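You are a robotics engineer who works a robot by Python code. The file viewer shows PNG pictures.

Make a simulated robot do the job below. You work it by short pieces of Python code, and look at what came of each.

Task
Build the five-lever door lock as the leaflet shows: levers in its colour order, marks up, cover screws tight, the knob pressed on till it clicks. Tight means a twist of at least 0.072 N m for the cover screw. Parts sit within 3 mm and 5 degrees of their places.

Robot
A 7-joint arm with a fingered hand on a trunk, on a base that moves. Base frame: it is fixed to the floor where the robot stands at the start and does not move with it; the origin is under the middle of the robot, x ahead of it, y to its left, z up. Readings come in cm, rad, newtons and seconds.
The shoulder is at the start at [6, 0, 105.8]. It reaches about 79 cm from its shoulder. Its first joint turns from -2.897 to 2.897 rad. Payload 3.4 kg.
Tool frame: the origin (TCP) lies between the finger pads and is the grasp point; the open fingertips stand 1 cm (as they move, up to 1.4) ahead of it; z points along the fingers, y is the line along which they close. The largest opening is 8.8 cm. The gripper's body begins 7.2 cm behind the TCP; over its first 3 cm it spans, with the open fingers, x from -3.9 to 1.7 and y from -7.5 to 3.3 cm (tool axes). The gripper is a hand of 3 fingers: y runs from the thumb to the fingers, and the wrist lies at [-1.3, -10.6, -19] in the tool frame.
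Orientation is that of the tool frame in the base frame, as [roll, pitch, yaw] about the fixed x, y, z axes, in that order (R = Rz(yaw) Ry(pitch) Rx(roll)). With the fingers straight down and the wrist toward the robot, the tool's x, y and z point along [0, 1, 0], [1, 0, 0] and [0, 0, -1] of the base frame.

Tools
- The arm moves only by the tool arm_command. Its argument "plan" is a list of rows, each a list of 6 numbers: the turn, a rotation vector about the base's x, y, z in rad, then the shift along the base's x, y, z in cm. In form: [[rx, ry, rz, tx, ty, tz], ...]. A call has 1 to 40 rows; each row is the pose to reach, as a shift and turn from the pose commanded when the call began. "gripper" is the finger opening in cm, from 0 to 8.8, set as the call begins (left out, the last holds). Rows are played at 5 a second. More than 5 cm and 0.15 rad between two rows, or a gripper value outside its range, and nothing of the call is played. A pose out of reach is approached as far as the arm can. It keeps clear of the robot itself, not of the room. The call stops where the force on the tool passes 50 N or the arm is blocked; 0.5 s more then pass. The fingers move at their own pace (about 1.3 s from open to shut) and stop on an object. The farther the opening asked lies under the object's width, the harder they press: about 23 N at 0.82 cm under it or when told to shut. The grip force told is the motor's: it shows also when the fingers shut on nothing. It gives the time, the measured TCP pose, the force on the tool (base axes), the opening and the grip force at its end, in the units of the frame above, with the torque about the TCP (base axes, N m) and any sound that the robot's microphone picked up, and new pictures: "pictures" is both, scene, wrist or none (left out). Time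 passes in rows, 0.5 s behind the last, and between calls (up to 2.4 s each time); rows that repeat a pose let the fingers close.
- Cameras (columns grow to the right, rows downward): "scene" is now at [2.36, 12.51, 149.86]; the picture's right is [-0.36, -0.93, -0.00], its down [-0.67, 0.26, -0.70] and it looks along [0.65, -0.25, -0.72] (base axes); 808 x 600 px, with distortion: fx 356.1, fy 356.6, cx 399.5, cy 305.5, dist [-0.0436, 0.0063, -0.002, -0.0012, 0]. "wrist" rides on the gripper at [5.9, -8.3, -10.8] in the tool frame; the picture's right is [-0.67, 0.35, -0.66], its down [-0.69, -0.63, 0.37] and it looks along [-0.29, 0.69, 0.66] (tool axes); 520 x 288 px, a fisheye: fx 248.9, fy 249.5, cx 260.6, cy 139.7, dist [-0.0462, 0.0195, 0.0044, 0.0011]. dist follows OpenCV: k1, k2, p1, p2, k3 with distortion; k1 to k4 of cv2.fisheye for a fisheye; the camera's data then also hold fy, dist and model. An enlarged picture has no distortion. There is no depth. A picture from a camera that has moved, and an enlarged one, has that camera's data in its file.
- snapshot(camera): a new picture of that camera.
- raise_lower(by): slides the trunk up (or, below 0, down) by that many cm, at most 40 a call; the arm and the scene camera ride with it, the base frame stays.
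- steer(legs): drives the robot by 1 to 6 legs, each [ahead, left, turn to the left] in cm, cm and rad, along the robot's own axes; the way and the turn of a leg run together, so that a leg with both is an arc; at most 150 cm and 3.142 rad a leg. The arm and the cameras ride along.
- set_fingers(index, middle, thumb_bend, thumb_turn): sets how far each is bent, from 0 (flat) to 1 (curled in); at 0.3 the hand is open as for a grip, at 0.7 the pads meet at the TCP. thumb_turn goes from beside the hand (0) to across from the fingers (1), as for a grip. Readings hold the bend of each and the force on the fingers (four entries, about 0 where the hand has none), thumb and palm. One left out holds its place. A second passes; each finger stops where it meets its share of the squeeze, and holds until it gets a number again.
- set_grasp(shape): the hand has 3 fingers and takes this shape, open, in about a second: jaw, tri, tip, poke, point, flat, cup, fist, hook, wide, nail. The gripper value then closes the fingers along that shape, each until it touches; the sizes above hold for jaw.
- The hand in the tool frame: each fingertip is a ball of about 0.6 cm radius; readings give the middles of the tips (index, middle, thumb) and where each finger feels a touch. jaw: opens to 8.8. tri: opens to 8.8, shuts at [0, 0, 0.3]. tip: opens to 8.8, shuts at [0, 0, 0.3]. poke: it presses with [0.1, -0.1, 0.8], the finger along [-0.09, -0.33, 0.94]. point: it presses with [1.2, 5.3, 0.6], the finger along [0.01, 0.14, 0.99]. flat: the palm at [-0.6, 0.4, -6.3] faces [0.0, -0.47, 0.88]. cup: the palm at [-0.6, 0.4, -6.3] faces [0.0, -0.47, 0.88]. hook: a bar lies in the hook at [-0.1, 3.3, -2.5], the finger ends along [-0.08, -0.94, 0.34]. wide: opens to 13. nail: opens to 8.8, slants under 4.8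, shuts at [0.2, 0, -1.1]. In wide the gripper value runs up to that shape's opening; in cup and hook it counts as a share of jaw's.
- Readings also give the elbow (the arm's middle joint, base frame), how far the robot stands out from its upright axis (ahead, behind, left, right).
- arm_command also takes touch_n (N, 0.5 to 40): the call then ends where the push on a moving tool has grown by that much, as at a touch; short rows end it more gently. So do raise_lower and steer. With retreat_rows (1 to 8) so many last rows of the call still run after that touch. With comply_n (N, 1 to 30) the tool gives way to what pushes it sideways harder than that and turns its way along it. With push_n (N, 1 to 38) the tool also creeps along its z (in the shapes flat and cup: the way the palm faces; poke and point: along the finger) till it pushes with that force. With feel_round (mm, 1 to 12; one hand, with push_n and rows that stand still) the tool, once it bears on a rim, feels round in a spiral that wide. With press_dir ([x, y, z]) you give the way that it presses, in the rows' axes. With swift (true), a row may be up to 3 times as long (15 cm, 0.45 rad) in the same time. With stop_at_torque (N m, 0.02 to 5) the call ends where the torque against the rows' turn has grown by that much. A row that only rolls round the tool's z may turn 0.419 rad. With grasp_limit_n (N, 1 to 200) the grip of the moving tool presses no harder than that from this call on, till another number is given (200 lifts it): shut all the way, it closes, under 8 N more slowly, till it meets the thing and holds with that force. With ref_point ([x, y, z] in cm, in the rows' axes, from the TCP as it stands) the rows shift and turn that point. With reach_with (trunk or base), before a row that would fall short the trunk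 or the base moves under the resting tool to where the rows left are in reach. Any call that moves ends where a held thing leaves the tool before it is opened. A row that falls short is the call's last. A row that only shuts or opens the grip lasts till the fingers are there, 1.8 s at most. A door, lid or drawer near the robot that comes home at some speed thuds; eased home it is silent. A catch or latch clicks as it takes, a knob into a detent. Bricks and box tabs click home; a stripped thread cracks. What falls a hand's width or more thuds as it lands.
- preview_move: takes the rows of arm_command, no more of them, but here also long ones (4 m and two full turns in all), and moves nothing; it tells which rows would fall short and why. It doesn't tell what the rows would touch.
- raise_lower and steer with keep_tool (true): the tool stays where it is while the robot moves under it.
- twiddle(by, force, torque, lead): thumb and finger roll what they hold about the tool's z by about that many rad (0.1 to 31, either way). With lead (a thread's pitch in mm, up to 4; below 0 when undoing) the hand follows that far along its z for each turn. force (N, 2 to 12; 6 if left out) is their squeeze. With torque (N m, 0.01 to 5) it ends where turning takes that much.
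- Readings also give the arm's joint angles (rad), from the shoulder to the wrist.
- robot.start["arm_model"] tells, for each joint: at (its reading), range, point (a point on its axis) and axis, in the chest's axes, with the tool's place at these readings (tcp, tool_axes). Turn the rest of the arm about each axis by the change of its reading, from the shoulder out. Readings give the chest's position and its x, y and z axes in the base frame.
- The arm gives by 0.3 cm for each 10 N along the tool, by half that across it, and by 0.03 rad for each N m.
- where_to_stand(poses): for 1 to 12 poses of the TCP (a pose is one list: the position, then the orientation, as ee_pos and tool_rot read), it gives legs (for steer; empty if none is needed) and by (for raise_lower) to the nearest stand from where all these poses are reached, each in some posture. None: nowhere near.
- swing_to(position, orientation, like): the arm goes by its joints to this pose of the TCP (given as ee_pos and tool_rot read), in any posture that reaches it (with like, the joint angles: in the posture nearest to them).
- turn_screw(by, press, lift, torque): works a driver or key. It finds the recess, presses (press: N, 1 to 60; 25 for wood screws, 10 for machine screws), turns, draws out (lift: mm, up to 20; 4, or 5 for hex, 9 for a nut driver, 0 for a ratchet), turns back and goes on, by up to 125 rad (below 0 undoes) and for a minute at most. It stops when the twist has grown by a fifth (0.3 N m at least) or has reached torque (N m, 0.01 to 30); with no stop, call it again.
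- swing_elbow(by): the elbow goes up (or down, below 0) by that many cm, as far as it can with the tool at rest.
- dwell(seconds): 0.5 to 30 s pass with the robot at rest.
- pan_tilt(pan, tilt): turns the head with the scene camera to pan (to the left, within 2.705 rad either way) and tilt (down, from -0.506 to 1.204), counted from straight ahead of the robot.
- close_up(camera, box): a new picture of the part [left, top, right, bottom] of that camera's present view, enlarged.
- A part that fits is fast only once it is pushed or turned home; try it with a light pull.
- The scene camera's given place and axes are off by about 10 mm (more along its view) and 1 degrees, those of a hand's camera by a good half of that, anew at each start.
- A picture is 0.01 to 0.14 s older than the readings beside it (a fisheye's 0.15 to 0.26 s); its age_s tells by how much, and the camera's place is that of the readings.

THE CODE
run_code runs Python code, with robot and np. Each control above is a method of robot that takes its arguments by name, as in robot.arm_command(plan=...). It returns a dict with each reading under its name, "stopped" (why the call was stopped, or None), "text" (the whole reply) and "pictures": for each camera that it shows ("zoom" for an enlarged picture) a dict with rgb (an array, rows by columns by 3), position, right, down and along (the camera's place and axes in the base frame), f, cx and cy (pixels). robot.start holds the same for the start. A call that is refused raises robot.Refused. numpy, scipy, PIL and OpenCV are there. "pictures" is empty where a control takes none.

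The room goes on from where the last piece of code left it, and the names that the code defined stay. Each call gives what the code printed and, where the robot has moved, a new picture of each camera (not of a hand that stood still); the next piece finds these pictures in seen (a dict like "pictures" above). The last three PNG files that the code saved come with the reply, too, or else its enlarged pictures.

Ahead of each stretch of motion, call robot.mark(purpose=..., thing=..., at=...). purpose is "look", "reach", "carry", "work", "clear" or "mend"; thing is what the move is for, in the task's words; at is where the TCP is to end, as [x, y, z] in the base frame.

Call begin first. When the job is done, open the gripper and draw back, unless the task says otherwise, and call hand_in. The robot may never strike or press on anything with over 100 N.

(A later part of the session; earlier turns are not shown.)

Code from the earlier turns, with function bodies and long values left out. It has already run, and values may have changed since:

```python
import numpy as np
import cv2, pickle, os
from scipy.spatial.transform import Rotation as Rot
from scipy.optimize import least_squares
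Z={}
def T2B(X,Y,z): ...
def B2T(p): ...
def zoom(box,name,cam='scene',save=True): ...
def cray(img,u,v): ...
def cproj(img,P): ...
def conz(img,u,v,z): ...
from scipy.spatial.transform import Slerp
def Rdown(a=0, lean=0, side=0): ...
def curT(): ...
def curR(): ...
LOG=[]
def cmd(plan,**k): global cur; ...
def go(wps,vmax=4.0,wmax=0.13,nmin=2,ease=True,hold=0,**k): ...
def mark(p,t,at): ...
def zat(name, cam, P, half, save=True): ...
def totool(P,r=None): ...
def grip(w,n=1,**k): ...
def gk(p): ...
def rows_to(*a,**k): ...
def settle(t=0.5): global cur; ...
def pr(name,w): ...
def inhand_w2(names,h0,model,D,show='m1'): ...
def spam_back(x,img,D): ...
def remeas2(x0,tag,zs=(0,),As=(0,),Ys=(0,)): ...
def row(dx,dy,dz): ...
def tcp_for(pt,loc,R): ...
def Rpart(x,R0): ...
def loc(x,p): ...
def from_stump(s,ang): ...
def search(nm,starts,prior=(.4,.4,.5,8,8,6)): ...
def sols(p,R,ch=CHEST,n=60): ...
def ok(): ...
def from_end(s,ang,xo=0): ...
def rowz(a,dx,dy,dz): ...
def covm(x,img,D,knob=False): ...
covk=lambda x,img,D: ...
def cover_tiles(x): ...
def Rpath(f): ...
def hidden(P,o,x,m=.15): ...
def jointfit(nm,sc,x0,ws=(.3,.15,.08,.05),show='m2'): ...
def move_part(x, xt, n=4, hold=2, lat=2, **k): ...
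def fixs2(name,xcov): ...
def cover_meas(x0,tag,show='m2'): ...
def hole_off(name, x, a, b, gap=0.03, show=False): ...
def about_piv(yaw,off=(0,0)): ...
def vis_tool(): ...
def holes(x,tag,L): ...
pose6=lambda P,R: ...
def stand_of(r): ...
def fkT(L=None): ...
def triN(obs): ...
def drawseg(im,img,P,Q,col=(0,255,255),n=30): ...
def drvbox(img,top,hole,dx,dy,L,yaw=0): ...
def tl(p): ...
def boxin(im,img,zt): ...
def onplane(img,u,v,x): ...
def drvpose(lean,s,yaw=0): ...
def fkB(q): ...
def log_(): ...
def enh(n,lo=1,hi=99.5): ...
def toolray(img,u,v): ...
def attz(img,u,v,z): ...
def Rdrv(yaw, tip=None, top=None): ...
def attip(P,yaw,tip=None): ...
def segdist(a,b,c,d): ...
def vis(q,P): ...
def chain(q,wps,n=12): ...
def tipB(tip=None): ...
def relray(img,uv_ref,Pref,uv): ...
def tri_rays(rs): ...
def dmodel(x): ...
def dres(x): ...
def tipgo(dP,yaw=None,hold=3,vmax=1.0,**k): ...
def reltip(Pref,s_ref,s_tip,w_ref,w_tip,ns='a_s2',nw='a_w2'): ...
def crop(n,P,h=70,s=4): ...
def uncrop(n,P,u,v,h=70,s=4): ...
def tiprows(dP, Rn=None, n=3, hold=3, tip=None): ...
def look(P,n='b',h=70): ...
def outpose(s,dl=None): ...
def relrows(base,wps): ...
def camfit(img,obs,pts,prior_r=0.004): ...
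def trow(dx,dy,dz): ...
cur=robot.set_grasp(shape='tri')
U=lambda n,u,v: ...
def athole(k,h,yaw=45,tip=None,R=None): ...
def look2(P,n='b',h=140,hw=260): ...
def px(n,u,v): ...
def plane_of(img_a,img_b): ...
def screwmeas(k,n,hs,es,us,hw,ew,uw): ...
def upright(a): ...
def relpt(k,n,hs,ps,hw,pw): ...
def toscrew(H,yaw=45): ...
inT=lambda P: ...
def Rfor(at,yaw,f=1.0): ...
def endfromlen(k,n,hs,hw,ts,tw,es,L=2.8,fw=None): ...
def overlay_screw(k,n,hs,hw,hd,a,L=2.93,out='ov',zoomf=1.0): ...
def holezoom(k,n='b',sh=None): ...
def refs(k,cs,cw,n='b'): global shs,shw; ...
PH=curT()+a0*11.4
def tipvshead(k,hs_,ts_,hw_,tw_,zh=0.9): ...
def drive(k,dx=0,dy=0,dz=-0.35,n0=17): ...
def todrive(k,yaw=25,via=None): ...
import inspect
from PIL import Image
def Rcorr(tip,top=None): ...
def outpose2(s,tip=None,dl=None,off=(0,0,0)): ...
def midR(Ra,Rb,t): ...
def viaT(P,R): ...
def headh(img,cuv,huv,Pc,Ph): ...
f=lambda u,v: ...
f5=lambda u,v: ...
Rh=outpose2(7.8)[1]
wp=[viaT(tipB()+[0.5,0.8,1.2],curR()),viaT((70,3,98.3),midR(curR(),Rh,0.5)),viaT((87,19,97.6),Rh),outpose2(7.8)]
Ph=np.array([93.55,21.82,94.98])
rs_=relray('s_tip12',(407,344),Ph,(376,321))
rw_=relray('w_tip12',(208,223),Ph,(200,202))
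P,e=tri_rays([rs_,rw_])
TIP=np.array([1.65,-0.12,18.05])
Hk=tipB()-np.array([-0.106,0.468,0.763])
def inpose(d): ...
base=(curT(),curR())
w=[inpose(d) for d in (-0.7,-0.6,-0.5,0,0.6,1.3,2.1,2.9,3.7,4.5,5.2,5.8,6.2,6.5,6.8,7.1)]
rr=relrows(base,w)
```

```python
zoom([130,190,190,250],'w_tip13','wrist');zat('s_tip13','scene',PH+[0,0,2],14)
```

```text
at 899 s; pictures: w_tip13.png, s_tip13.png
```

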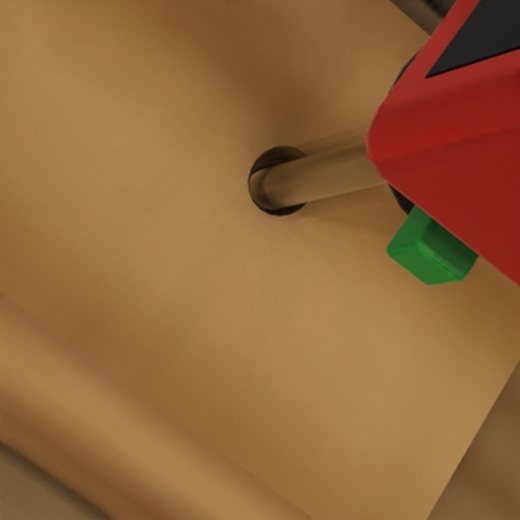

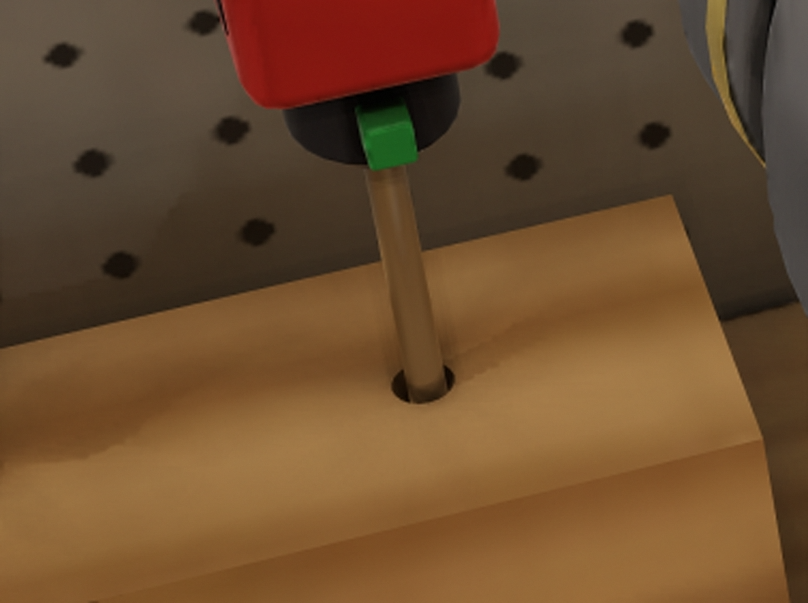

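```python
base=inpose(3.25)
w=[inpose(d) for d in (3.8,4.5,5.2,5.8,6.2,6.5,6.8,7.1)]
rr=relrows(base,w);cmd(rr,touch_n=3.2);print(tipB()-Hk);zat('s_tip14','scene',PH+[0,0,2],14)
```

```text
t 900.4 T [ 92.804  21.223 109.32 ] yaw -0.73 tilt [ 2.91 -3.53] F [ 0.8 -0.5 -6.7] w 3.04 g 23.1 stop stopped in row 3: the force on the tool changed by as much as was asked; the commanded pose now lies on the row's line, as far along as the tool got
   q [-0.058, 1.03, 0.253, 0.464, -0.407, 0.984, 0.206] elbow [ 50.7  17.4 121.5] chest z 111.08 tips [[0.81, 2.24, 0.27], [-0.71, 2.25, 0.45], [0.29, -2.49, 0.25]] ff [12.6, 9.8, 0.0, 0.0, 21.7, 0.1]
    touch: [[0.78, 1.9, 0.35], [-0.76, 1.96, 0.35], [0.31, -2.19, 0.17]] | joints allow a turn about the tool's z of: [0.175, -0.175] | stopped in row 3: the force on the tool changed by as much as was asked; the commanded pose now lies on the row's line, as far along as the tool got
[ 0.113 -0.05  -3.832]
at 900 s; pictures: scene, wrist, s_tip14.png
```

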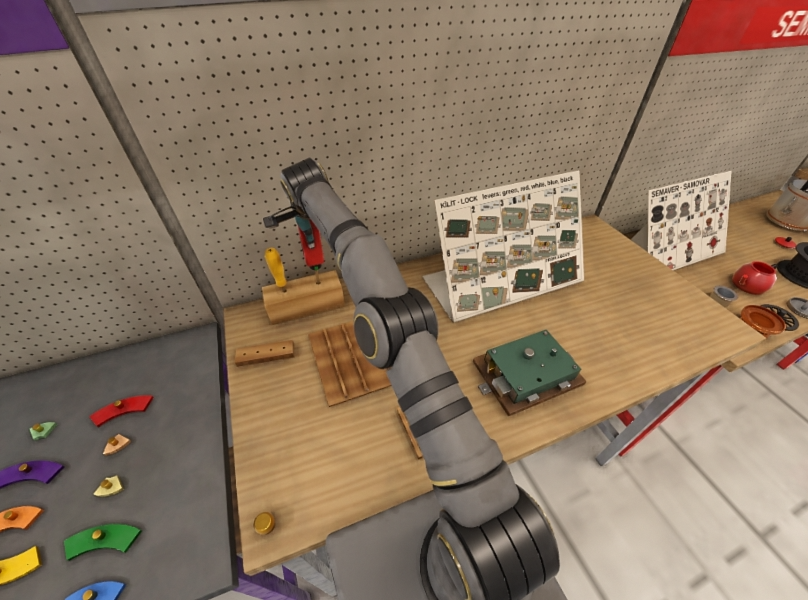

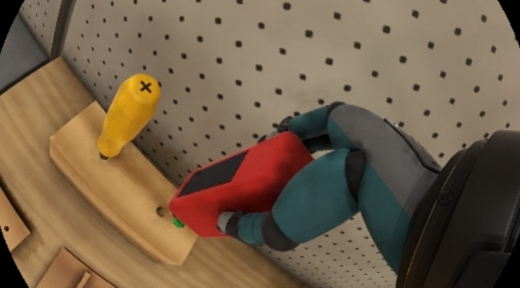

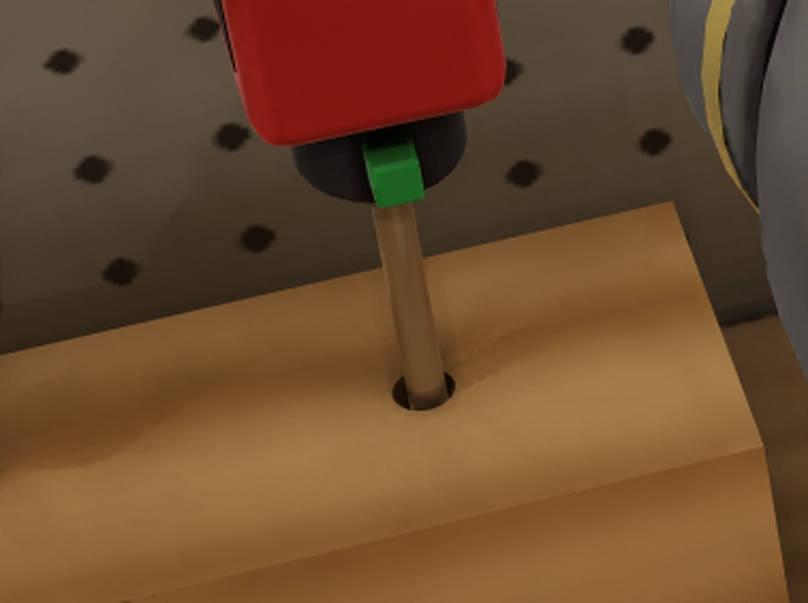

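```python
print(cur['wrist_torque'],B2T(np.array(cur['wrist_torque'])).round(3),B2T(np.array(cur['ft_force'])).round(2))
zoom([140,195,180,235],'w_tip14','wrist',save=False);Image.fromarray(enh('w_tip14')).save('wt.png')
zat('s_drv14','scene',PH+[0,0,9],34)
for n in ('s_tip14','w_tip14'):
    print(n,[cproj(n,T2B(*(Ph+[0,0,h])))[0].round(1) for h in (0,2,4)])
print([l for l in LOG[-3:]] if isinstance(LOG,list) else '')
```

```text
[0.0, 0.01, -0.02] [-0.002  0.01  -0.02 ] [ 0.85 -0.51 -6.7 ]
s_tip14 [array([424. , 387.7]), array([404.6, 301.6]), array([384.6, 212.7])]
w_tip14 [array([281. , 208.4]), array([356. , 180.1]), array([439.3, 148.8])]
[{'stopped': None, 'text': 'time_s: 895.9\nee_pos: [93.82, -0.99, 113.8]\ntool_rot: [3.023, 0.035, 1.331]\nft_force: [0.2, 0.1, -3.0]\nmean force: [0.44, -0.24, -3.34]\nwrist_torque: [-0.01, 0.01, 0.0]\nwidth: 3.06\ngrip_force: 22.9\nshape: tri\nbend: [0.54, 0.54, 0.55, 0.98]\nfinger forces: [12.7, 9.6, 0.1, 0.1, 22.6, 0.0]\nfingertips: [[0.81, 2.24, 0.27], [-0.71, 2.25, 0.45], [0.29, -2.49, 0.25]]\ntouch: [[0.75, 2.03, 0.26], [-0.7, 1.97, 0.43], [0.29, -2.17, 0.2]]\njoint angles: [-0.002, 0.812, 0.278, 0.733, -0.398, 0.871, 0.239]\nelbow: [50.28, 3.67, 126.7]\ntrunk travel left (down, up): [-58.4, 0.6]\nrobot x, y, heading: [23.62, 9.53, -0.24]\nstands out: [75.4, 27.4, 26.6, 26.0]\nchest position: [23.85, 9.53, 111.2]\nchest axes: [[0.9705, -0.2412, -0.0005], [0.2412, 0.9705, -0.0007], [0.0006, 0.0005, 1.0]]\nhead pan, tilt: [-0.37, 0.801]', 'time_s': 895.9, 'ee_pos': [93.82, -0.99, 113.8], 'tool_rot': [3.023, 0.035, 1.331], 'ft_force': [0.2, 0.1, -3.0], 'mean force': [0.44, -0.24, -3.34], 'wrist_torque': [-0.01, 0.01, 0.0], 'width': 3.06, 'grip_force': 22.9, 'shape': 'tri', 'bend': [0.54, 0.54, 0.55, 0.98], 'finger forces': [12.7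, 9.6, 0.1, 0.1, 22.6, 0.0], 'fingertips': [[0.81, 2.24, 0.27], [-0.71, 2.25, 0.45], [0.29, -2.49, 0.25]], 'touch': [[0.75, 2.03, 0.26], [-0.7, 1.97, 0.43], [0.29, -2.17, 0.2]], 'joint angles': [-0.002, 0.812, 0.278, 0.733, -0.398, 0.871, 0.239], 'elbow': [50.28, 3.67, 126.7], 'trunk travel left (down, up)': [-58.4, 0.6], 'robot x, y, heading': [23.62, 9.53, -0.24], 'stands out': [75.4, 27.4, 26.6, 26.0], 'chest position': [23.85, 9.53, 111.2], 'chest axes': [[0.9705, -0.2412, -0.0005], [0.2412, 0.9705, -0.0007], [0.0006, 0.0005, 1.0]], 'head pan, tilt': [-0.37, 0.801]}, {'stopped': "stopped in row 10: the force on the tool changed by as much as was asked; the commanded pose now lies on the row's line, as far along as the tool got", 'text': "time_s: 899.0\nee_pos: [95.1, -1.14, 109.91]\ntool_rot: [3.08, 0.06, 1.318]\nft_force: [-0.7, -0.3, -4.6]\nwrist_torque: [-0.01, -0.03, 0.0]\nwidth: 3.01\ngrip_force: 23.2\nshape: tri\nbend: [0.54, 0.54, 0.55, 0.99]\nfinger forces: [12.5, 9.7, 0.0, 0.0, 22.1, 0.0]\nfingertips: [[0.81, 2.24, 0.27], [-0.71, 2.25, 0.45], [0.29, -2.49, 0.25]]\ntouch: [[0.78, 1.94, 0.28], [-0.69, 2.01, 0.43], [0.36, -2.22, 0.18]]\njoint angles: [-0.052, 0.995, 0.253, 0.508, -0.412, 0.967, 0.215]\nelbow: [52.96, 4.19, 122.66]\njoints allow a turn about the tool's z of: [0.175, -0.175]\ntrunk travel left (down, up): [-58.4, 0.6]\nrobot x, y, heading: [23.62, 9.53, -0.24]\nstands out: [76.8, 27.4, 26.6, 26.0]\nchest position: [23.87, 9.53, 111.19]\nchest axes: [[0.9705, -0.2412, -0.0006], [0.2412, 0.9705, -0.0007], [0.0007, 0.0005, 1.0]]\nhead pan, tilt: [-0.37, 0.801]\nstopped in row 10: the force on the tool changed by as much as was asked; the commanded pose now lies on the row's line, as far along as the tool got", 'time_s': 899.0, 'ee_pos': [95.1, -1.14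, 109.91], 'tool_rot': [3.08, 0.06, 1.318], 'ft_force': [-0.7, -0.3, -4.6], 'wrist_torque': [-0.01, -0.03, 0.0], 'width': 3.01, 'grip_force': 23.2, 'shape': 'tri', 'bend': [0.54, 0.54, 0.55, 0.99], 'finger forces': [12.5, 9.7, 0.0, 0.0, 22.1, 0.0], 'fingertips': [[0.81, 2.24, 0.27], [-0.71, 2.25, 0.45], [0.29, -2.49, 0.25]], 'touch': [[0.78, 1.94, 0.28], [-0.69, 2.01, 0.43], [0.36, -2.22, 0.18]], 'joint angles': [-0.052, 0.995, 0.253, 0.508, -0.412, 0.967, 0.215], 'elbow': [52.96, 4.19, 122.66], "joints allow a turn about the tool's z of": [0.175, -0.175], 'trunk travel left (down, up)': [-58.4, 0.6], 'robot x, y, heading': [23.62, 9.53, -0.24], 'stands out': [76.8, 27.4, 26.6, 26.0], 'chest position': [23.87, 9.53, 111.19], 'chest axes': [[0.9705, -0.2412, -0.0006], [0.2412, 0.9705, -0.0007], [0.0007, 0.0005, 1.0]], 'head pan, tilt': [-0.37, 0.801], 'stopped in row 10': "the force on the tool changed by as much as was asked; the commanded pose now lies on the row's line, as far along as the tool got"}, {'stopped': "stopped in row 3: the force on the tool changed by as much as was asked; the commanded pose now lies on the row's line, as far along as the tool got", 'text': "time_s: 900.4\nee_pos: [95.19, -1.36, 109.32]\ntool_rot: [3.09, 0.061, 1.319]\nft_force: [0.7, -0.7, -6.7]\nwrist_torque: [0.0, 0.01, -0.02]\nwidth: 3.04\ngrip_force: 23.1\nshape: tri\nbend: [0.54, 0.54, 0.55, 0.98]\nfinger forces: [12.6, 9.8, 0.0, 0.0, 21.7, 0.1]\nfingertips: [[0.81, 2.24, 0.27], [-0.71, 2.25, 0.45], [0.29, -2.49, 0.25]]\ntouch: [[0.78, 1.9, 0.35], [-0.76, 1.96, 0.35], [0.31, -2.19, 0.17]]\njoint angles: [-0.058, 1.03, 0.253, 0.464, -0.407, 0.984, 0.206]\nelbow: [53.4, 4.92, 121.52]\njoints allow a turn about the tool's z of: [0.175, -0.175]\ntrunk travel left (down, up): [-58.5, 0.5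]\nrobot x, y, heading: [23.62, 9.53, -0.24]\nstands out: [77.0, 27.4, 26.6, 26.0]\nchest position: [23.98, 9.57, 111.08]\nchest axes: [[0.9705, -0.2412, -0.0009], [0.2412, 0.9705, -0.0007], [0.0011, 0.0005, 1.0]]\nhead pan, tilt: [-0.37, 0.801]\nstopped in row 3: the force on the tool changed by as much as was asked; the commanded pose now lies on the row's line, as far along as the tool got", 'time_s': 900.4, 'ee_pos': [95.19, -1.36, 109.32], 'tool_rot': [3.09, 0.061, 1.319], 'ft_force': [0.7, -0.7, -6.7], 'wrist_torque': [0.0, 0.01, -0.02], 'width': 3.04, 'grip_force': 23.1, 'shape': 'tri', 'bend': [0.54, 0.54, 0.55, 0.98], 'finger forces': [12.6, 9.8, 0.0, 0.0, 21.7, 0.1], 'fingertips': [[0.81, 2.24, 0.27], [-0.71, 2.25, 0.45], [0.29, -2.49, 0.25]], 'touch': [[0.78, 1.9, 0.35], [-0.76, 1.96, 0.35], [0.31, -2.19, 0.17]], 'joint angles': [-0.058, 1.03, 0.253, 0.464, -0.407, 0.984, 0.206], 'elbow': [53.4, 4.92, 121.52], "joints allow a turn about the tool's z of": [0.175, -0.175], 'trunk travel left (down, up)': [-58.5, 0.5], 'robot x, y, heading': [23.62, 9.53, -0.24], 'stands out': [77.0, 27.4, 26.6, 26.0], 'chest position': [23.98, 9.57, 111.08], 'chest axes': [[0.9705, -0.2412, -0.0009], [0.2412, 0.9705, -0.0007], [0.0011, 0.0005, 1.0]], 'head pan, tilt': [-0.37, 0.801], 'stopped in row 3': "the force on the tool changed by as much as was asked; the commanded pose now lies on the row's line, as far along as the tool got"}]
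at 900 s; pictures: wt.png, s_drv14.png
```

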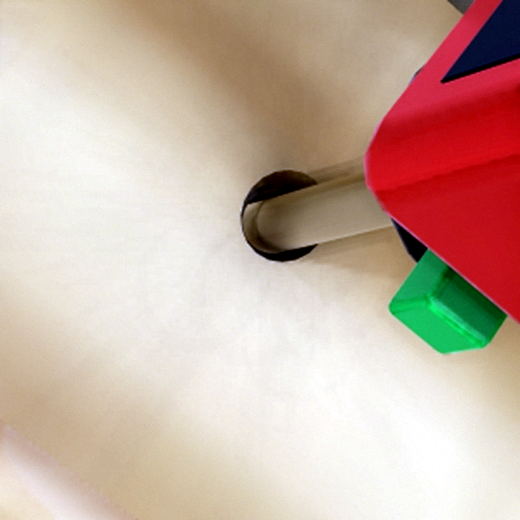

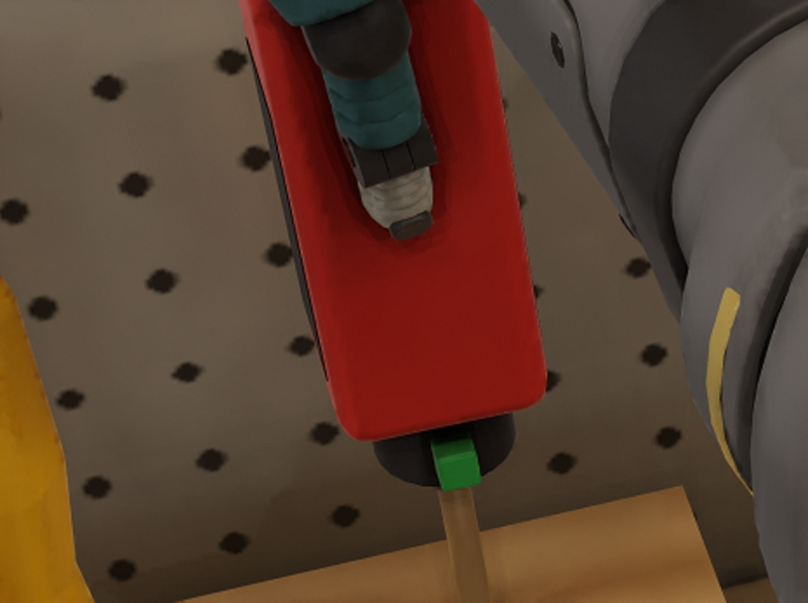

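```python
def inpose2(d,lean,side,off=(0,0,0)):
    ax=np.array([np.sin(np.radians(lean)),np.sin(np.radians(side)),0]);ax[2]=-np.sqrt(1-ax@ax)
    R=outpose(0)[1];a0=B2T(R[:,2]);v=np.cross(a0,ax);R=Rot.from_rotvec(T2B(*v)).as_matrix()@R
    Rn=R@Rcorr(TIP);return Hk+np.array(off)+ax*d-B2T(Rn@TIP),Rn
base=(curT(),curR())
w=[inpose2(d,l,s) for d,l,s in ((4.2,2.4,0.8),(4.7,1.9,0.4),(5.3,1.6,0.2),(5.8,1.4,0.1),(6.2,1.3,0.1),(6.5,1.3,0.1),(6.8,1.3,0.1),(7.0,1.3,0.1))]
rr=relrows(base,w);t=robot.preview_move(plan=rr)['text'][:300];print(t,[x[0].round(2) for x in w])
if 'every row' in t:
    cmd(rr,touch_n=6);print(tipB()-Hk);zat('s_tip14','scene',PH+[0,0,2],14)
```

```text
would fall short: row 2, 3, 4, 5, 7 (row 2: the arm is stretched; short by 0.5 cm and 0.017 rad; no clear posture reaches the last pose from here; it does with the base 10.0 cm ahead and 0.0 to the left; it does with the tool turned by [-0.07, -0.262, 0.017] rad about the base axes; with reach_with  [array([ 93.1 ,  21.44, 108.97]), array([ 93.23,  21.54, 108.47]), array([ 93.32,  21.59, 107.88]), array([ 93.38,  21.61, 107.38]), array([ 93.41,  21.61, 106.98]), array([ 93.42,  21.61, 106.68]), array([ 93.42,  21.62, 106.38]), array([ 93.43,  21.62, 106.18])]
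at 900 s; pictures: scene, wrist
```

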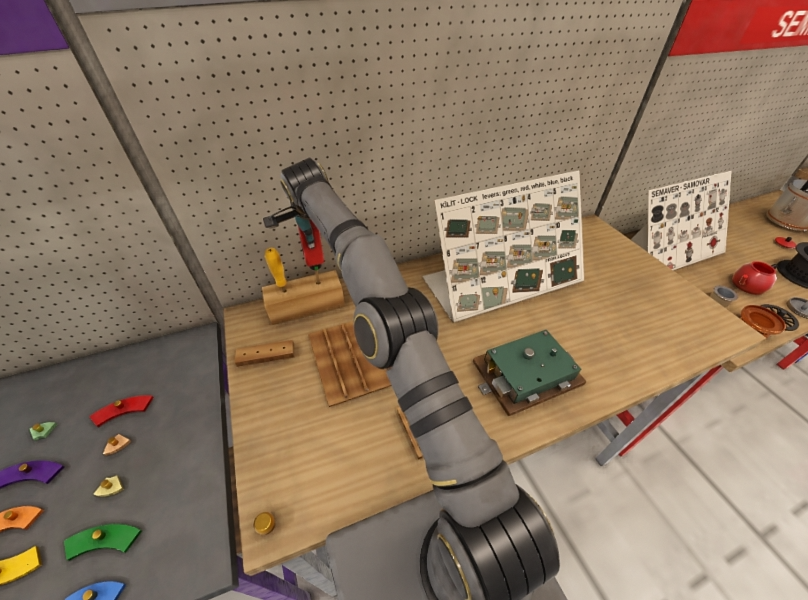

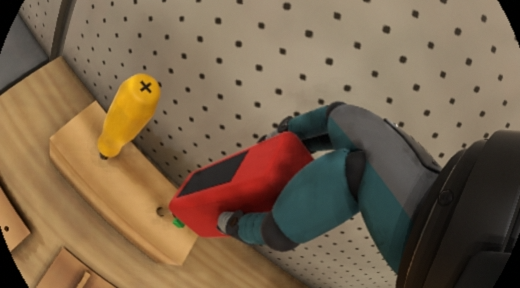

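```python
w=[inpose2(d,l,s) for d,l,s in ((4.2,3.0,1.0),(4.7,2.7,0.7),(5.3,2.4,0.4),(5.8,2.15,0.3),(6.2,1.95,0.2),(6.5,1.85,0.2),(6.8,1.8,0.2),(7.0,1.8,0.2))]
rr=relrows(base,w);t=robot.preview_move(plan=rr)['text'][:200];print(t,[x[0].round(2) for x in w])
if 'every row' in t:
    cmd(rr,touch_n=6);print(tipB()-Hk);zat('s_tip14','scene',PH+[0,0,2],14)
```

```text
every row is in reach
fingertips at the last pose, as now bent (base frame): [[98.2, -0.8, 106.0], [97.8, -2.2, 106.0], [93.4, -0.1, 106.0]] [array([ 92.95,  21.39, 108.96]), array([ 93.05,  21.47, 108.47]), array([ 93.14,  21.55, 107.87]), array([ 93.22,  21.57, 107.37]), array([ 93.27,  21.59, 106.98]), array([ 93.3 ,  21.59, 106.68]), array([ 93.32,  21.6 , 106.38]), array([ 93.33,  21.6 , 106.18])]
t 902.5 T [ 93.236  21.689 106.34 ] yaw -0.15 tilt [ 1.34 -4.18] F [0.8 0.9 1.6] w 3.04 g 22.2 stop None
   q [-0.086, 1.164, 0.257, 0.307, -0.419, 1.03, 0.176] elbow [ 52.   18.1 118.4] chest z 111.15 tips [[0.81, 2.24, 0.27], [-0.71, 2.25, 0.45], [0.13, -2.52, 0.2]] ff [12.4, 11.3, 0.1, 0.0, 22.6, 0.0]
    touch: [[0.84, 1.97, 0.27], [-0.73, 1.99, 0.36], [0.21, -2.3, 0.22]] | joints allow a turn about the tool's z of: [0.175, 0.0]
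[ 0.034  0.207 -6.833]
at 903 s; pictures: scene, wrist, s_tip14.png
```

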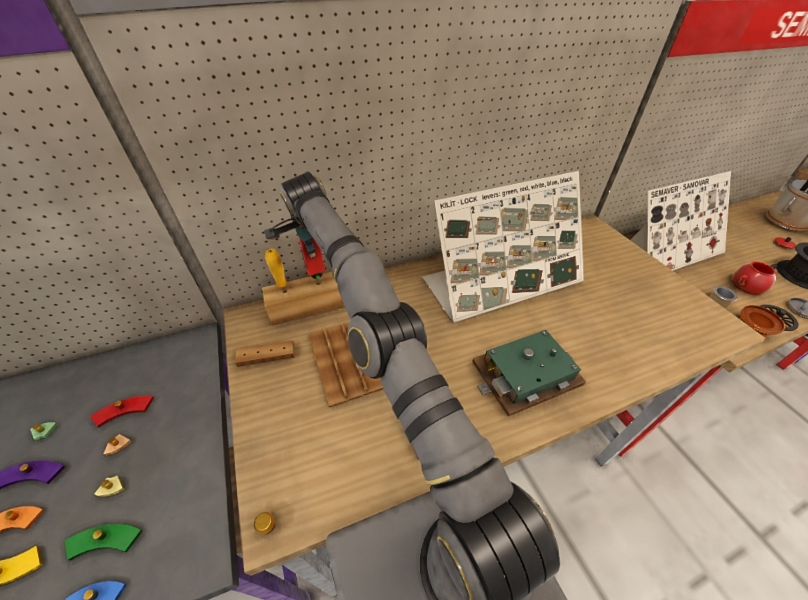

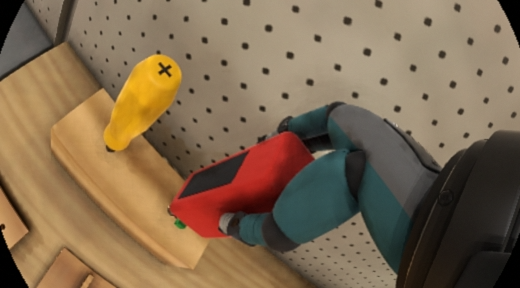

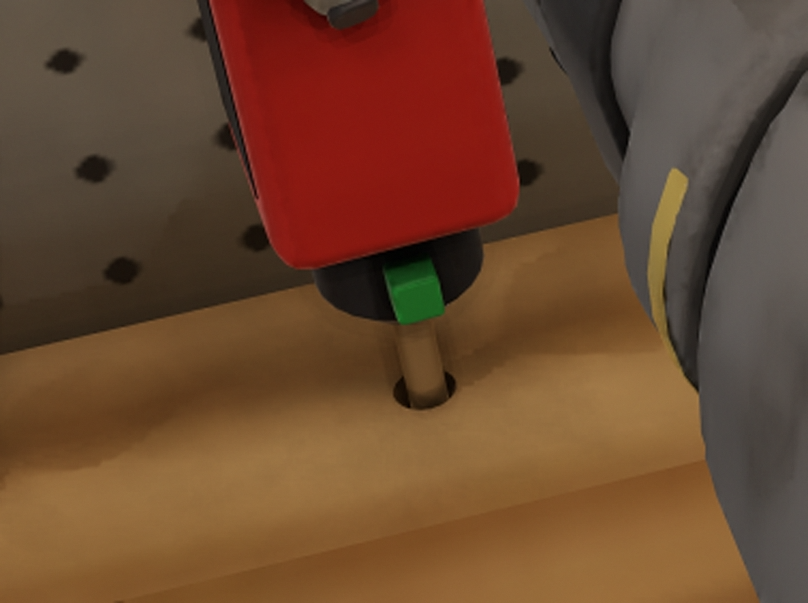

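```python
print([n for n in Z if 'knob' in n or 'lf' in n or 'leaf' in n])
zoom([480,262,552,316],'lf12','scene',save=False);zoom([508,244,588,304],'lf13','scene',save=False)
Image.fromarray(np.hstack([Z['lf12']['rgb'],Z['lf13']['rgb']])).save('lf.png')
Image.fromarray(np.hstack([cv2.resize(enh(n),(808,603)) for n in ('s1_knob','s3_knob')])).save('kn.png')
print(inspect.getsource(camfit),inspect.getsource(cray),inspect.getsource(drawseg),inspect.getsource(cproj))
```

```text
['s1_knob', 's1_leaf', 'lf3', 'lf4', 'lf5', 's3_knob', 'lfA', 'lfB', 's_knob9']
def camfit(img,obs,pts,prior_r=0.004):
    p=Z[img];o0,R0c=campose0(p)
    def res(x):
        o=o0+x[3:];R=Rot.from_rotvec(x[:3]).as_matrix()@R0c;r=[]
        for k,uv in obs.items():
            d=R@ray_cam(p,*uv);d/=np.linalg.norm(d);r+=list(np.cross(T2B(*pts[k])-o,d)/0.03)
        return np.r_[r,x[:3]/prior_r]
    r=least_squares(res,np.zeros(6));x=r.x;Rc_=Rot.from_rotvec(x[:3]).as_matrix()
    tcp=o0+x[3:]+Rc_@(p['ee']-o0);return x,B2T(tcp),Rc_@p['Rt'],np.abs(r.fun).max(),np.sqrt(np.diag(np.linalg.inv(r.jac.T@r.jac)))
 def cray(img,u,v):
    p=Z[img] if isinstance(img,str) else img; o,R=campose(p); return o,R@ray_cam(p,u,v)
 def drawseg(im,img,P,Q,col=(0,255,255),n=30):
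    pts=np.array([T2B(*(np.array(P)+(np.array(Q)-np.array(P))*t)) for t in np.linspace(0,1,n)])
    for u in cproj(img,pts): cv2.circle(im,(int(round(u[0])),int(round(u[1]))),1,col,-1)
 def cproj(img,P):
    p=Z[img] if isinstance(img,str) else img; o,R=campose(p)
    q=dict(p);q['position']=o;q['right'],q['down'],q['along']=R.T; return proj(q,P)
at 903 s; pictures: lf.png, kn.png
```

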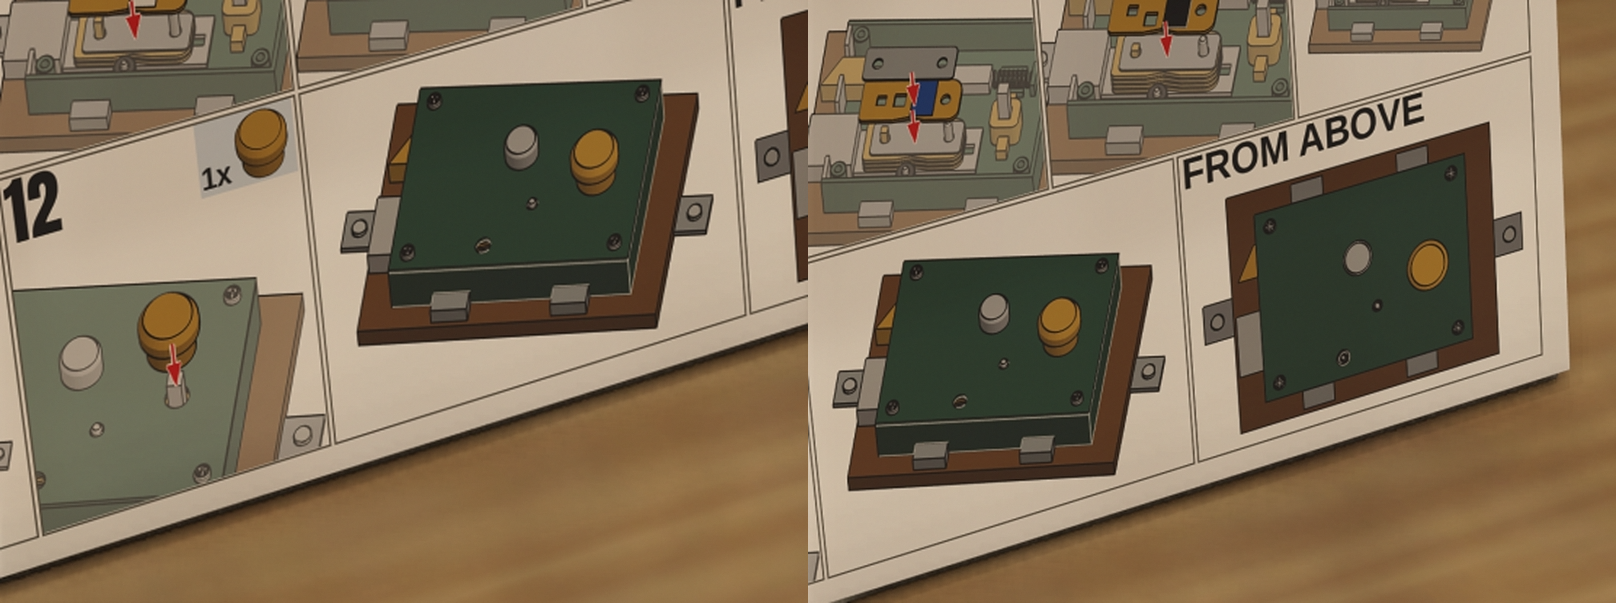

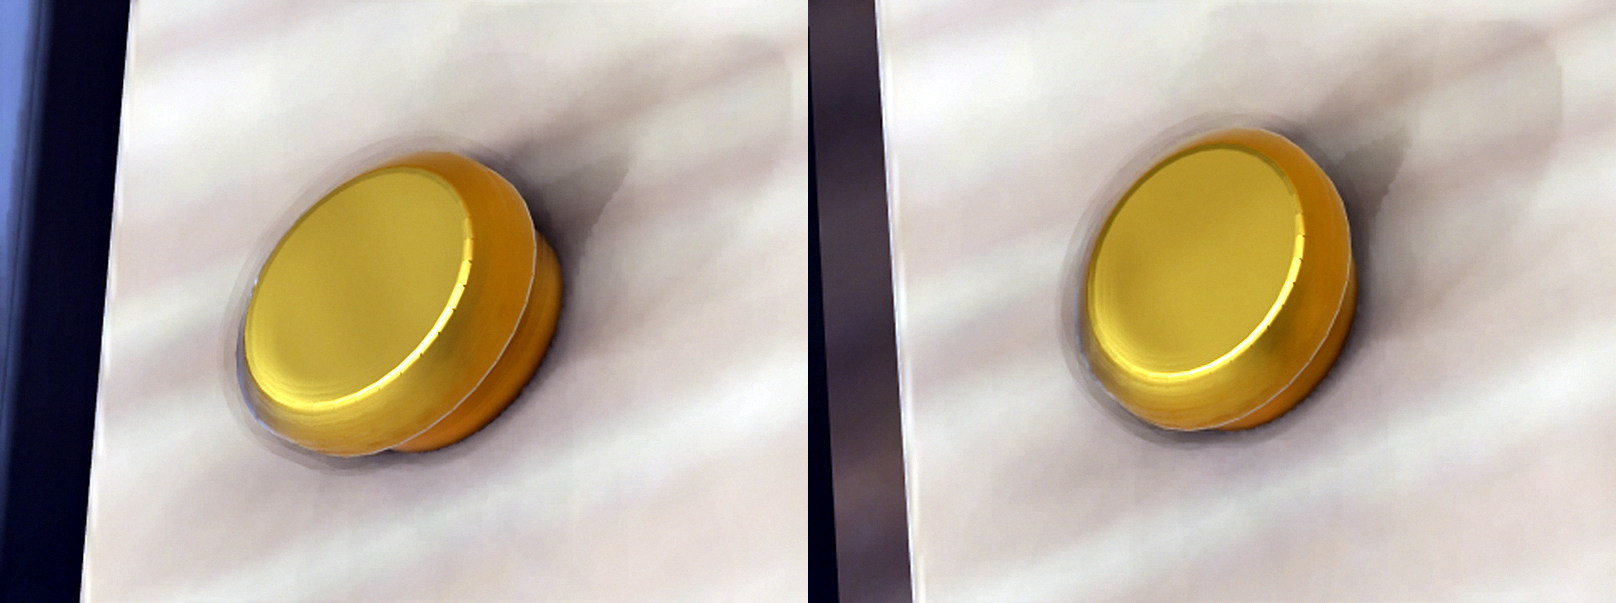

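```python
print(Z['s1_knob']['rgb'].shape,Z['s_knob9']['rgb'].shape)
obs={'s_knob9':{'t':[(430,130),(490,152),(517,210),(517,260),(497,314),(440,372),(391,391),(345,393),(300,370),(279,310),(290,235),(335,172),(380,141)],
 'h':[(575,225),(577,258),(566,308),(543,358),(505,402),(460,437),(420,453)],'b':[(583,290),(578,335),(555,385),(520,422),(480,445),(445,455)]},
 's1_knob':{'t':[(398,168),(450,187),(469,235),(466,280),(440,330),(390,380),(330,406),(285,408),(250,370),(248,310),(280,240),(340,185)],
 'h':[(533,230),(533,270),(520,322),(490,370),(450,413),(405,443)],'b':[(563,300),(553,340),(525,385),(485,425),(440,448),(400,451)]}}
def res(x):
    r=[]
    for i,(n,o) in enumerate(obs.items()):
        c=x[2*i:2*i+2]
        for key,(rr_,zz) in {'t':(x[4],x[5]),'h':(x[6],x[7]),'b':(x[8],0)}.items():
            for u,v in o[key]: r.append(np.linalg.norm(B2T(conz(n,u,v,88.0+zz))[:2]-c)-rr_)
    return np.array(r)
r=least_squares(res,[45,43,45,43,1.2,2.4,1.5,1.2,1.2]);print(r.x.round(3),np.abs(r.fun).max().round(3),(0.015*np.sqrt(np.diag(np.linalg.inv(r.jac.T@r.jac)))).round(3))
KX=r.x.copy()
for u,v in [(517,232),(519,258),(511,286),(498,314),(482,337),(416,384),(391,392),(367,396)]:
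    P=B2T(conz('s_knob9',u,v,88+KX[5]))[:2]-KX[:2];a=np.degrees(np.arctan2(P[1],P[0]));print(round(a,1),round(a%11.25,1))
Image.fromarray(cv2.resize(Z['s_knob9']['rgb'][190:420,300:560],None,fx=4,fy=4,interpolation=cv2.INTER_CUBIC)).save('kz.png')
Image.fromarray(cv2.resize(Z['lf12']['rgb'][90:420,120:330],None,fx=3,fy=3,interpolation=cv2.INTER_CUBIC)).save('lz.png')
```

```text
(603, 808, 3) (603, 808, 3)
[44.957 42.771 44.948 42.777  1.291  2.788  1.597  1.625  1.271] 0.043 [0.013 0.01  0.015 0.015 0.003 0.036 0.018 0.056 0.014]
-99.1 2.2
-110.6 1.9
-122.2 1.5
-134.2 0.8
-144.9 1.4
-178.2 1.8
170.0 1.2
158.6 1.1
at 903 s; pictures: kz.png, lz.png
```

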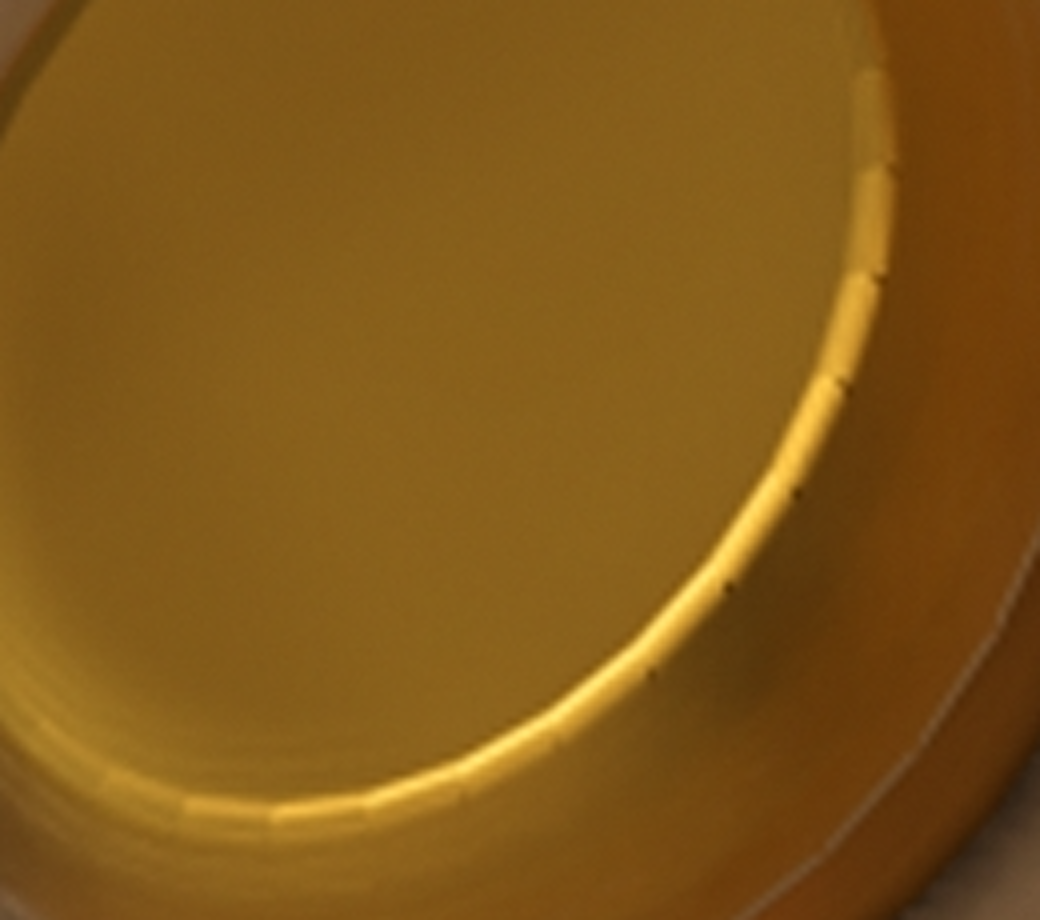

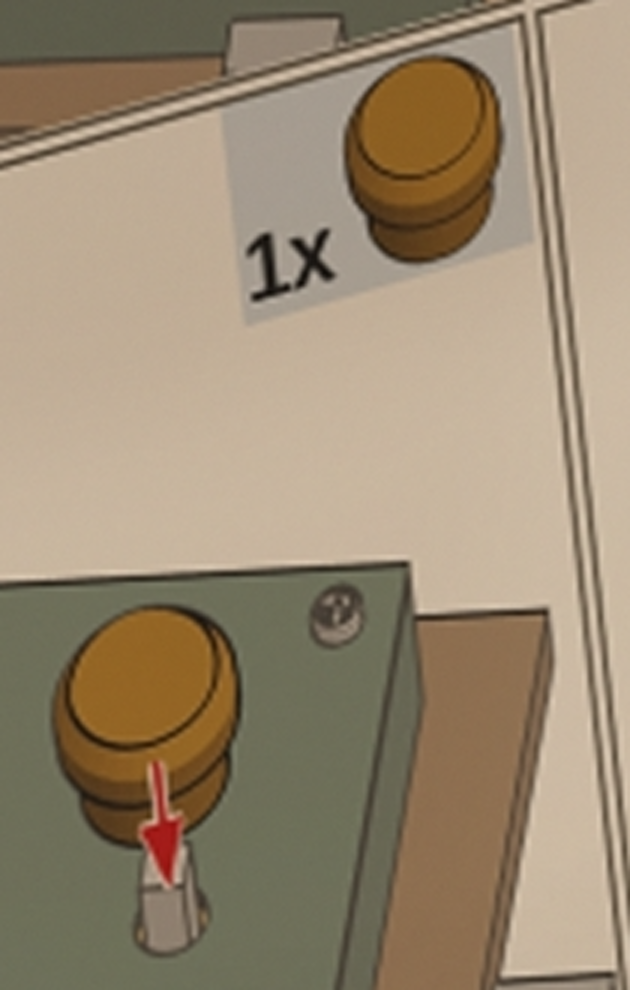

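```python
KP=np.array([44.95,42.77,88.0]);SP=np.array([53.99,-20.5,94.6])
q=np.array(cur['joint angles'])
print([ (j['range'] if isinstance(j,dict) else j) for j in (robot.start['arm_model']['joints'] if 'joints' in robot.start['arm_model'] else [])])
lift=[(outpose(s)[0],outpose(s)[1]) for s in (2,4,6.3)]+[((88.5,22.5,113.3),outpose(6.3)[1]),((84,25,111),Rdown(0,6))]
for yp,ys in [(-45,45),(-30,60),(-15,75),(0,0),(0,90),(15,15),(30,30),(90,90),(105,15),(120,30),(135,45)]:
    wps=lift+[((60,38,100),Rdown(yp*0.7)),(KP+[0,0,7],Rdown(yp)),(KP+[0,0,2.2],Rdown(yp)),(KP+[0,0,9],Rdown(yp)),((54,25,101),Rdown(yp+(ys-yp)*0.25)),((56,0,101),Rdown(yp+(ys-yp)*0.7)),(SP+[0,0,3],Rdown(ys)),(SP+[0,0,0.7],Rdown(ys))]
    o=chain(q,wps)
    print(yp,ys,'err',np.round(max(x[1] for x in o),2),'pick',o[7][0].round(2),vis(o[7][0],KP+[0,0,2]),'set',o[-2][0].round(2),vis(o[-2][0],SP))
    pr('   ',wps)
```

```text
[]
-45 45 err 7.73 pick [-1.    0.51  0.33  2.04 -0.79  1.15  2.64] -3.2 set [ 2.86 -0.95  1.57  2.04  1.44  1.43 -2.52] -0.3
    would fall short: row 11, 12, 13 (row 11: joint 4 at its end (1 is at the shoulder); short by 25.2 cm and 0.716 rad; another posture of the arm reaches the last pose; with reach_with the robot looks for a place from which the rows are in reach)
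-30 60 err 8.63 pick [-0.97  0.45  0.37  2.15 -0.95  1.04  2.55] -4.3 set [ 2.86 -0.99  1.57  1.99  1.35  1.5  -2.72] 0.7
    would fall short: row 10, 11, 12, 13 (row 10: joint 4 at its end (1 is at the shoulder); short by 6.1 cm and 0.122 rad; another posture of the arm reaches the last pose; with reach_with the robot looks for a place from which the rows are in reach)
-15 75 err 9.18 pick [-0.92  0.38  0.42  2.27 -1.12  0.92  2.47] -4.5 set [ 2.86 -1.04  1.57  1.93  1.26  1.57 -2.93] 0.6
    would fall short: row 10, 11, 12, 13 (row 10: joint 4 at its end (1 is at the shoulder); short by 10.6 cm and 0.209 rad; another posture of the arm reaches the last pose; with reach_with the robot looks for a place from which the rows are in reach)
0 0 err 4.44 pick [-0.85  0.31  0.46  2.38 -1.32  0.78  2.4 ] -3.4 set [ 2.86 -0.96  1.57  2.15  1.71  1.22 -1.97] -0.6
    would fall short: row 10, 11, 12, 13 (row 10: joint 4 at its end (1 is at the shoulder); short by 11.9 cm and 0.0 rad; another posture of the arm reaches the last pose; with reach_with the robot looks for a place from which the rows are in reach)
0 90 err 9.44 pick [-0.85  0.31  0.46  2.38 -1.32  0.78  2.4 ] -3.4 set [ 2.86 -1.    1.63  1.84  1.08  1.55 -3.  ] 1.2
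    would fall short: row 10, 11, 12, 13 (row 10: joint 4 at its end (1 is at the shoulder); short by 14.1 cm and 0.279 rad; another posture of the arm reaches the last pose; with reach_with the robot looks for a place from which the rows are in reach)
15 15 err 5.56 pick [-0.34  0.36  0.91  2.48 -1.64  0.77  2.36] -3.3 set [ 2.86 -0.94  1.57  2.12  1.63  1.29 -2.15] -1.3
    would fall short: row 10, 11, 12, 13 (row 10: joint 4 at its end (1 is at the shoulder); short by 16.0 cm and 0.0 rad; another posture of the arm reaches the last pose; with reach_with the robot looks for a place from which the rows are in reach)
30 30 err 1.08 pick [ 0.05  0.49  1.21  2.54 -1.91  0.77  2.2 ] -4.4 set [ 1.76  0.8   0.87  1.54  0.08  1.03 -1.63] 3.1
    would fall short: row 10, 11, 12, 13 (row 10: joint 4 at its end (1 is at the shoulder); short by 18.9 cm and 0.0 rad; another posture of the arm reaches the last pose; with reach_with the robot looks for a place from which the rows are in reach)
90 90 err 0.0 pick [ 0.4   0.56  1.16  2.45  0.28  0.05 -1.26] -1.7 set [ 1.44  1.17  1.    0.93 -0.4   1.82 -2.24] 3.7
    every row is in reach
105 15 err 0.0 pick [ 0.42  0.69  1.16  2.35 -0.03  0.25 -1.23] -1.4 set [ 2.    0.9   1.17  1.69 -0.24  0.84 -1.21] 2.9
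    every row is in reach
120 30 err 0.0 pick [ 0.39  0.79  1.15  2.24 -0.15  0.46 -1.36] -1.2 set [ 1.91  0.97  1.15  1.54 -0.24  1.05 -1.42] 3.1
    every row is in reach
135 45 err 0.0 pick [ 0.33  0.89  1.15  2.12 -0.24  0.67 -1.49] -1.0 set [ 1.8   1.03  1.11  1.38 -0.26  1.26 -1.63] 3.3
    every row is in reach
at 903 s; pictures: scene, wrist
```

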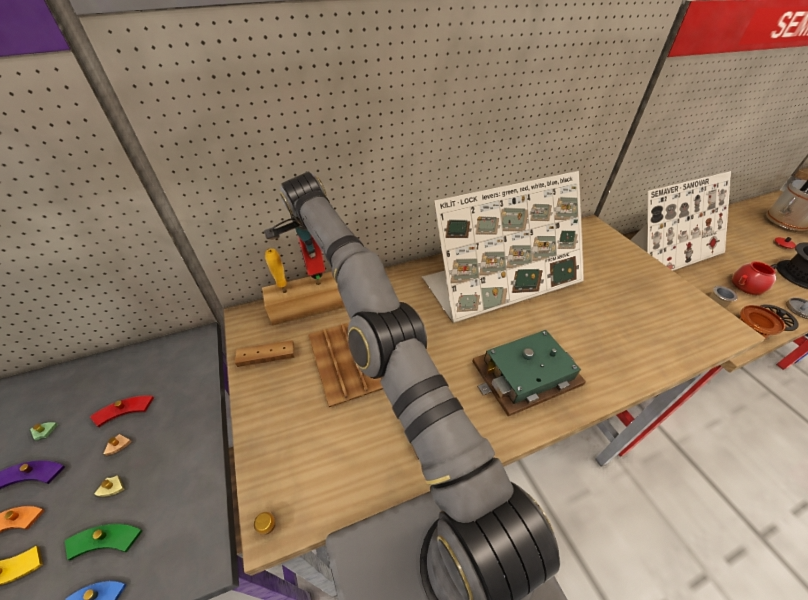

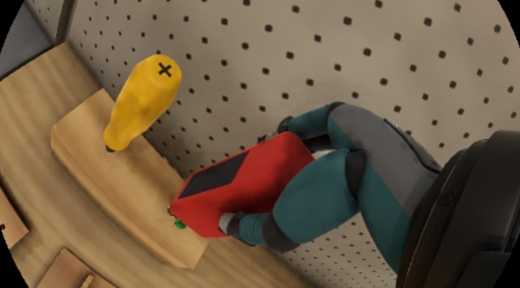

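```python
wA=lift
wB=[((74,30,106),Rdown(45)),((58,39,100),Rdown(112)),(KP+[0.5,-0.2,8.5],Rdown(135)),(KP+[0,0,6],Rdown(135))]
qq=q.copy();p0,R0_,_=fkB(qq);pts=[]
for p,R in wA+wB:
    sl=Slerp([0,1],Rot.from_matrix([R0_,R]))
    for t in (0.33,0.67,1): pts.append((p0+(np.array(p)-p0)*t,sl(t).as_matrix()))
    p0,R0_=np.array(p),R
for o in chain(q,pts,4)[11:]: print(o[0].round(2),fkB(o[0])[2][3].round(0))
pr('AB',wA+wB);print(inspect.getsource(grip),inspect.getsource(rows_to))
```

```text
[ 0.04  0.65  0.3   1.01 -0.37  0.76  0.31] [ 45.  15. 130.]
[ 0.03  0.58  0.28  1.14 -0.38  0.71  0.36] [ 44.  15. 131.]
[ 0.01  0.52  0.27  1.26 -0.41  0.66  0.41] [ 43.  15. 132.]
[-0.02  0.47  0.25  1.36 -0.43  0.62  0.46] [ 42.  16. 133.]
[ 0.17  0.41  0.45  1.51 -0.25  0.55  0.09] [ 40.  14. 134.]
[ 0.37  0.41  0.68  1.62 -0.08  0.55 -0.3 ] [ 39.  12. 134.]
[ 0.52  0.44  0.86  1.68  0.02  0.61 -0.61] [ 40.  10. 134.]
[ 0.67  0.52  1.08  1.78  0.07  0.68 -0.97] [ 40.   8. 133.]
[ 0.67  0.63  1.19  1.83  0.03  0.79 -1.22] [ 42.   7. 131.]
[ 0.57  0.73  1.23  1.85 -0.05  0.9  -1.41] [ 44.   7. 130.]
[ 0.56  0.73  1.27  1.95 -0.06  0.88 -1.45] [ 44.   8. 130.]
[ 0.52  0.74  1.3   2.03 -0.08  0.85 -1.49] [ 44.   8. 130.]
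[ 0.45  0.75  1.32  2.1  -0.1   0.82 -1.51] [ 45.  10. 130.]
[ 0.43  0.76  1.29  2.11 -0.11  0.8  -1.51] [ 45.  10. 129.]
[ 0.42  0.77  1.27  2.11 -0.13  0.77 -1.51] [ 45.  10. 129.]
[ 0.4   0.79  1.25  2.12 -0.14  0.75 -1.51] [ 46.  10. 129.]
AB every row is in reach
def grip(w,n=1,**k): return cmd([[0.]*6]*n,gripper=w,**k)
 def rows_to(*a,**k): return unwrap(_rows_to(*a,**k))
at 903 s; pictures: scene, wrist
```

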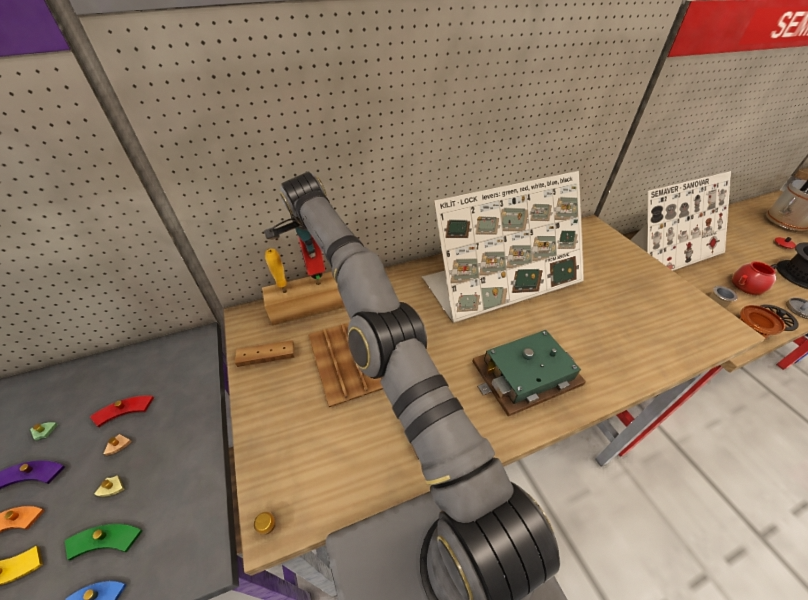

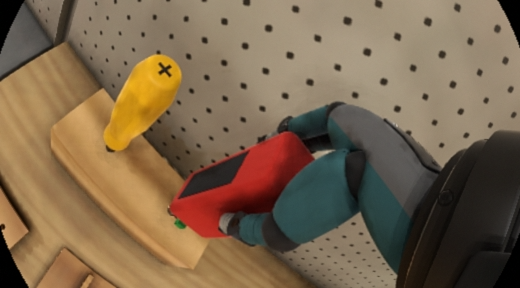

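```python
mark('clear','screwdriver',(84,25,111))
grip(7.6,3);ok()
go(wA,vmax=3.2);ok()
zat('s_drv15','scene',PH+[0,0,7],34)
```

```text
t 904.7 T [ 93.248  21.64  106.31 ] yaw -0.15 tilt [ 1.34 -4.18] F [-0.3  0.7  0. ] w 7.79 g 0.0 stop None
   q [-0.089, 1.176, 0.257, 0.284, -0.417, 1.04, 0.171] elbow [ 52.1  17.9 118.3] chest z 111.15 tips [[0.77, 4.36, 0.41], [-0.71, 4.36, 0.38], [0.1, -4.5, 0.25]] ff [0.0, 0.0, 0.0, 0.0, 0.1, 0.1]
    mean force: [0.22, 0.01, -0.28] | joints allow a turn about the tool's z of: [0.0, 0.0]
t 907.4 T [ 84.048  24.966 110.9  ] yaw -0.21 tilt [ 5.75 -0.02] F [-0.2 -0.   0. ] w 7.79 g 0.1 stop None
   q [-0.03, 0.471, 0.239, 1.358, -0.428, 0.621, 0.459] elbow [ 41.8  15.8 132.9] chest z 111.2 tips [[0.77, 4.36, 0.41], [-0.71, 4.36, 0.38], [0.1, -4.5, 0.25]] ff [0.0, 0.0, 0.1, 0.0, 0.1, 0.0]
    joints allow a turn about the tool's z of: [1.222, -1.222]
at 907 s; pictures: scene, wrist, s_drv15.png
```

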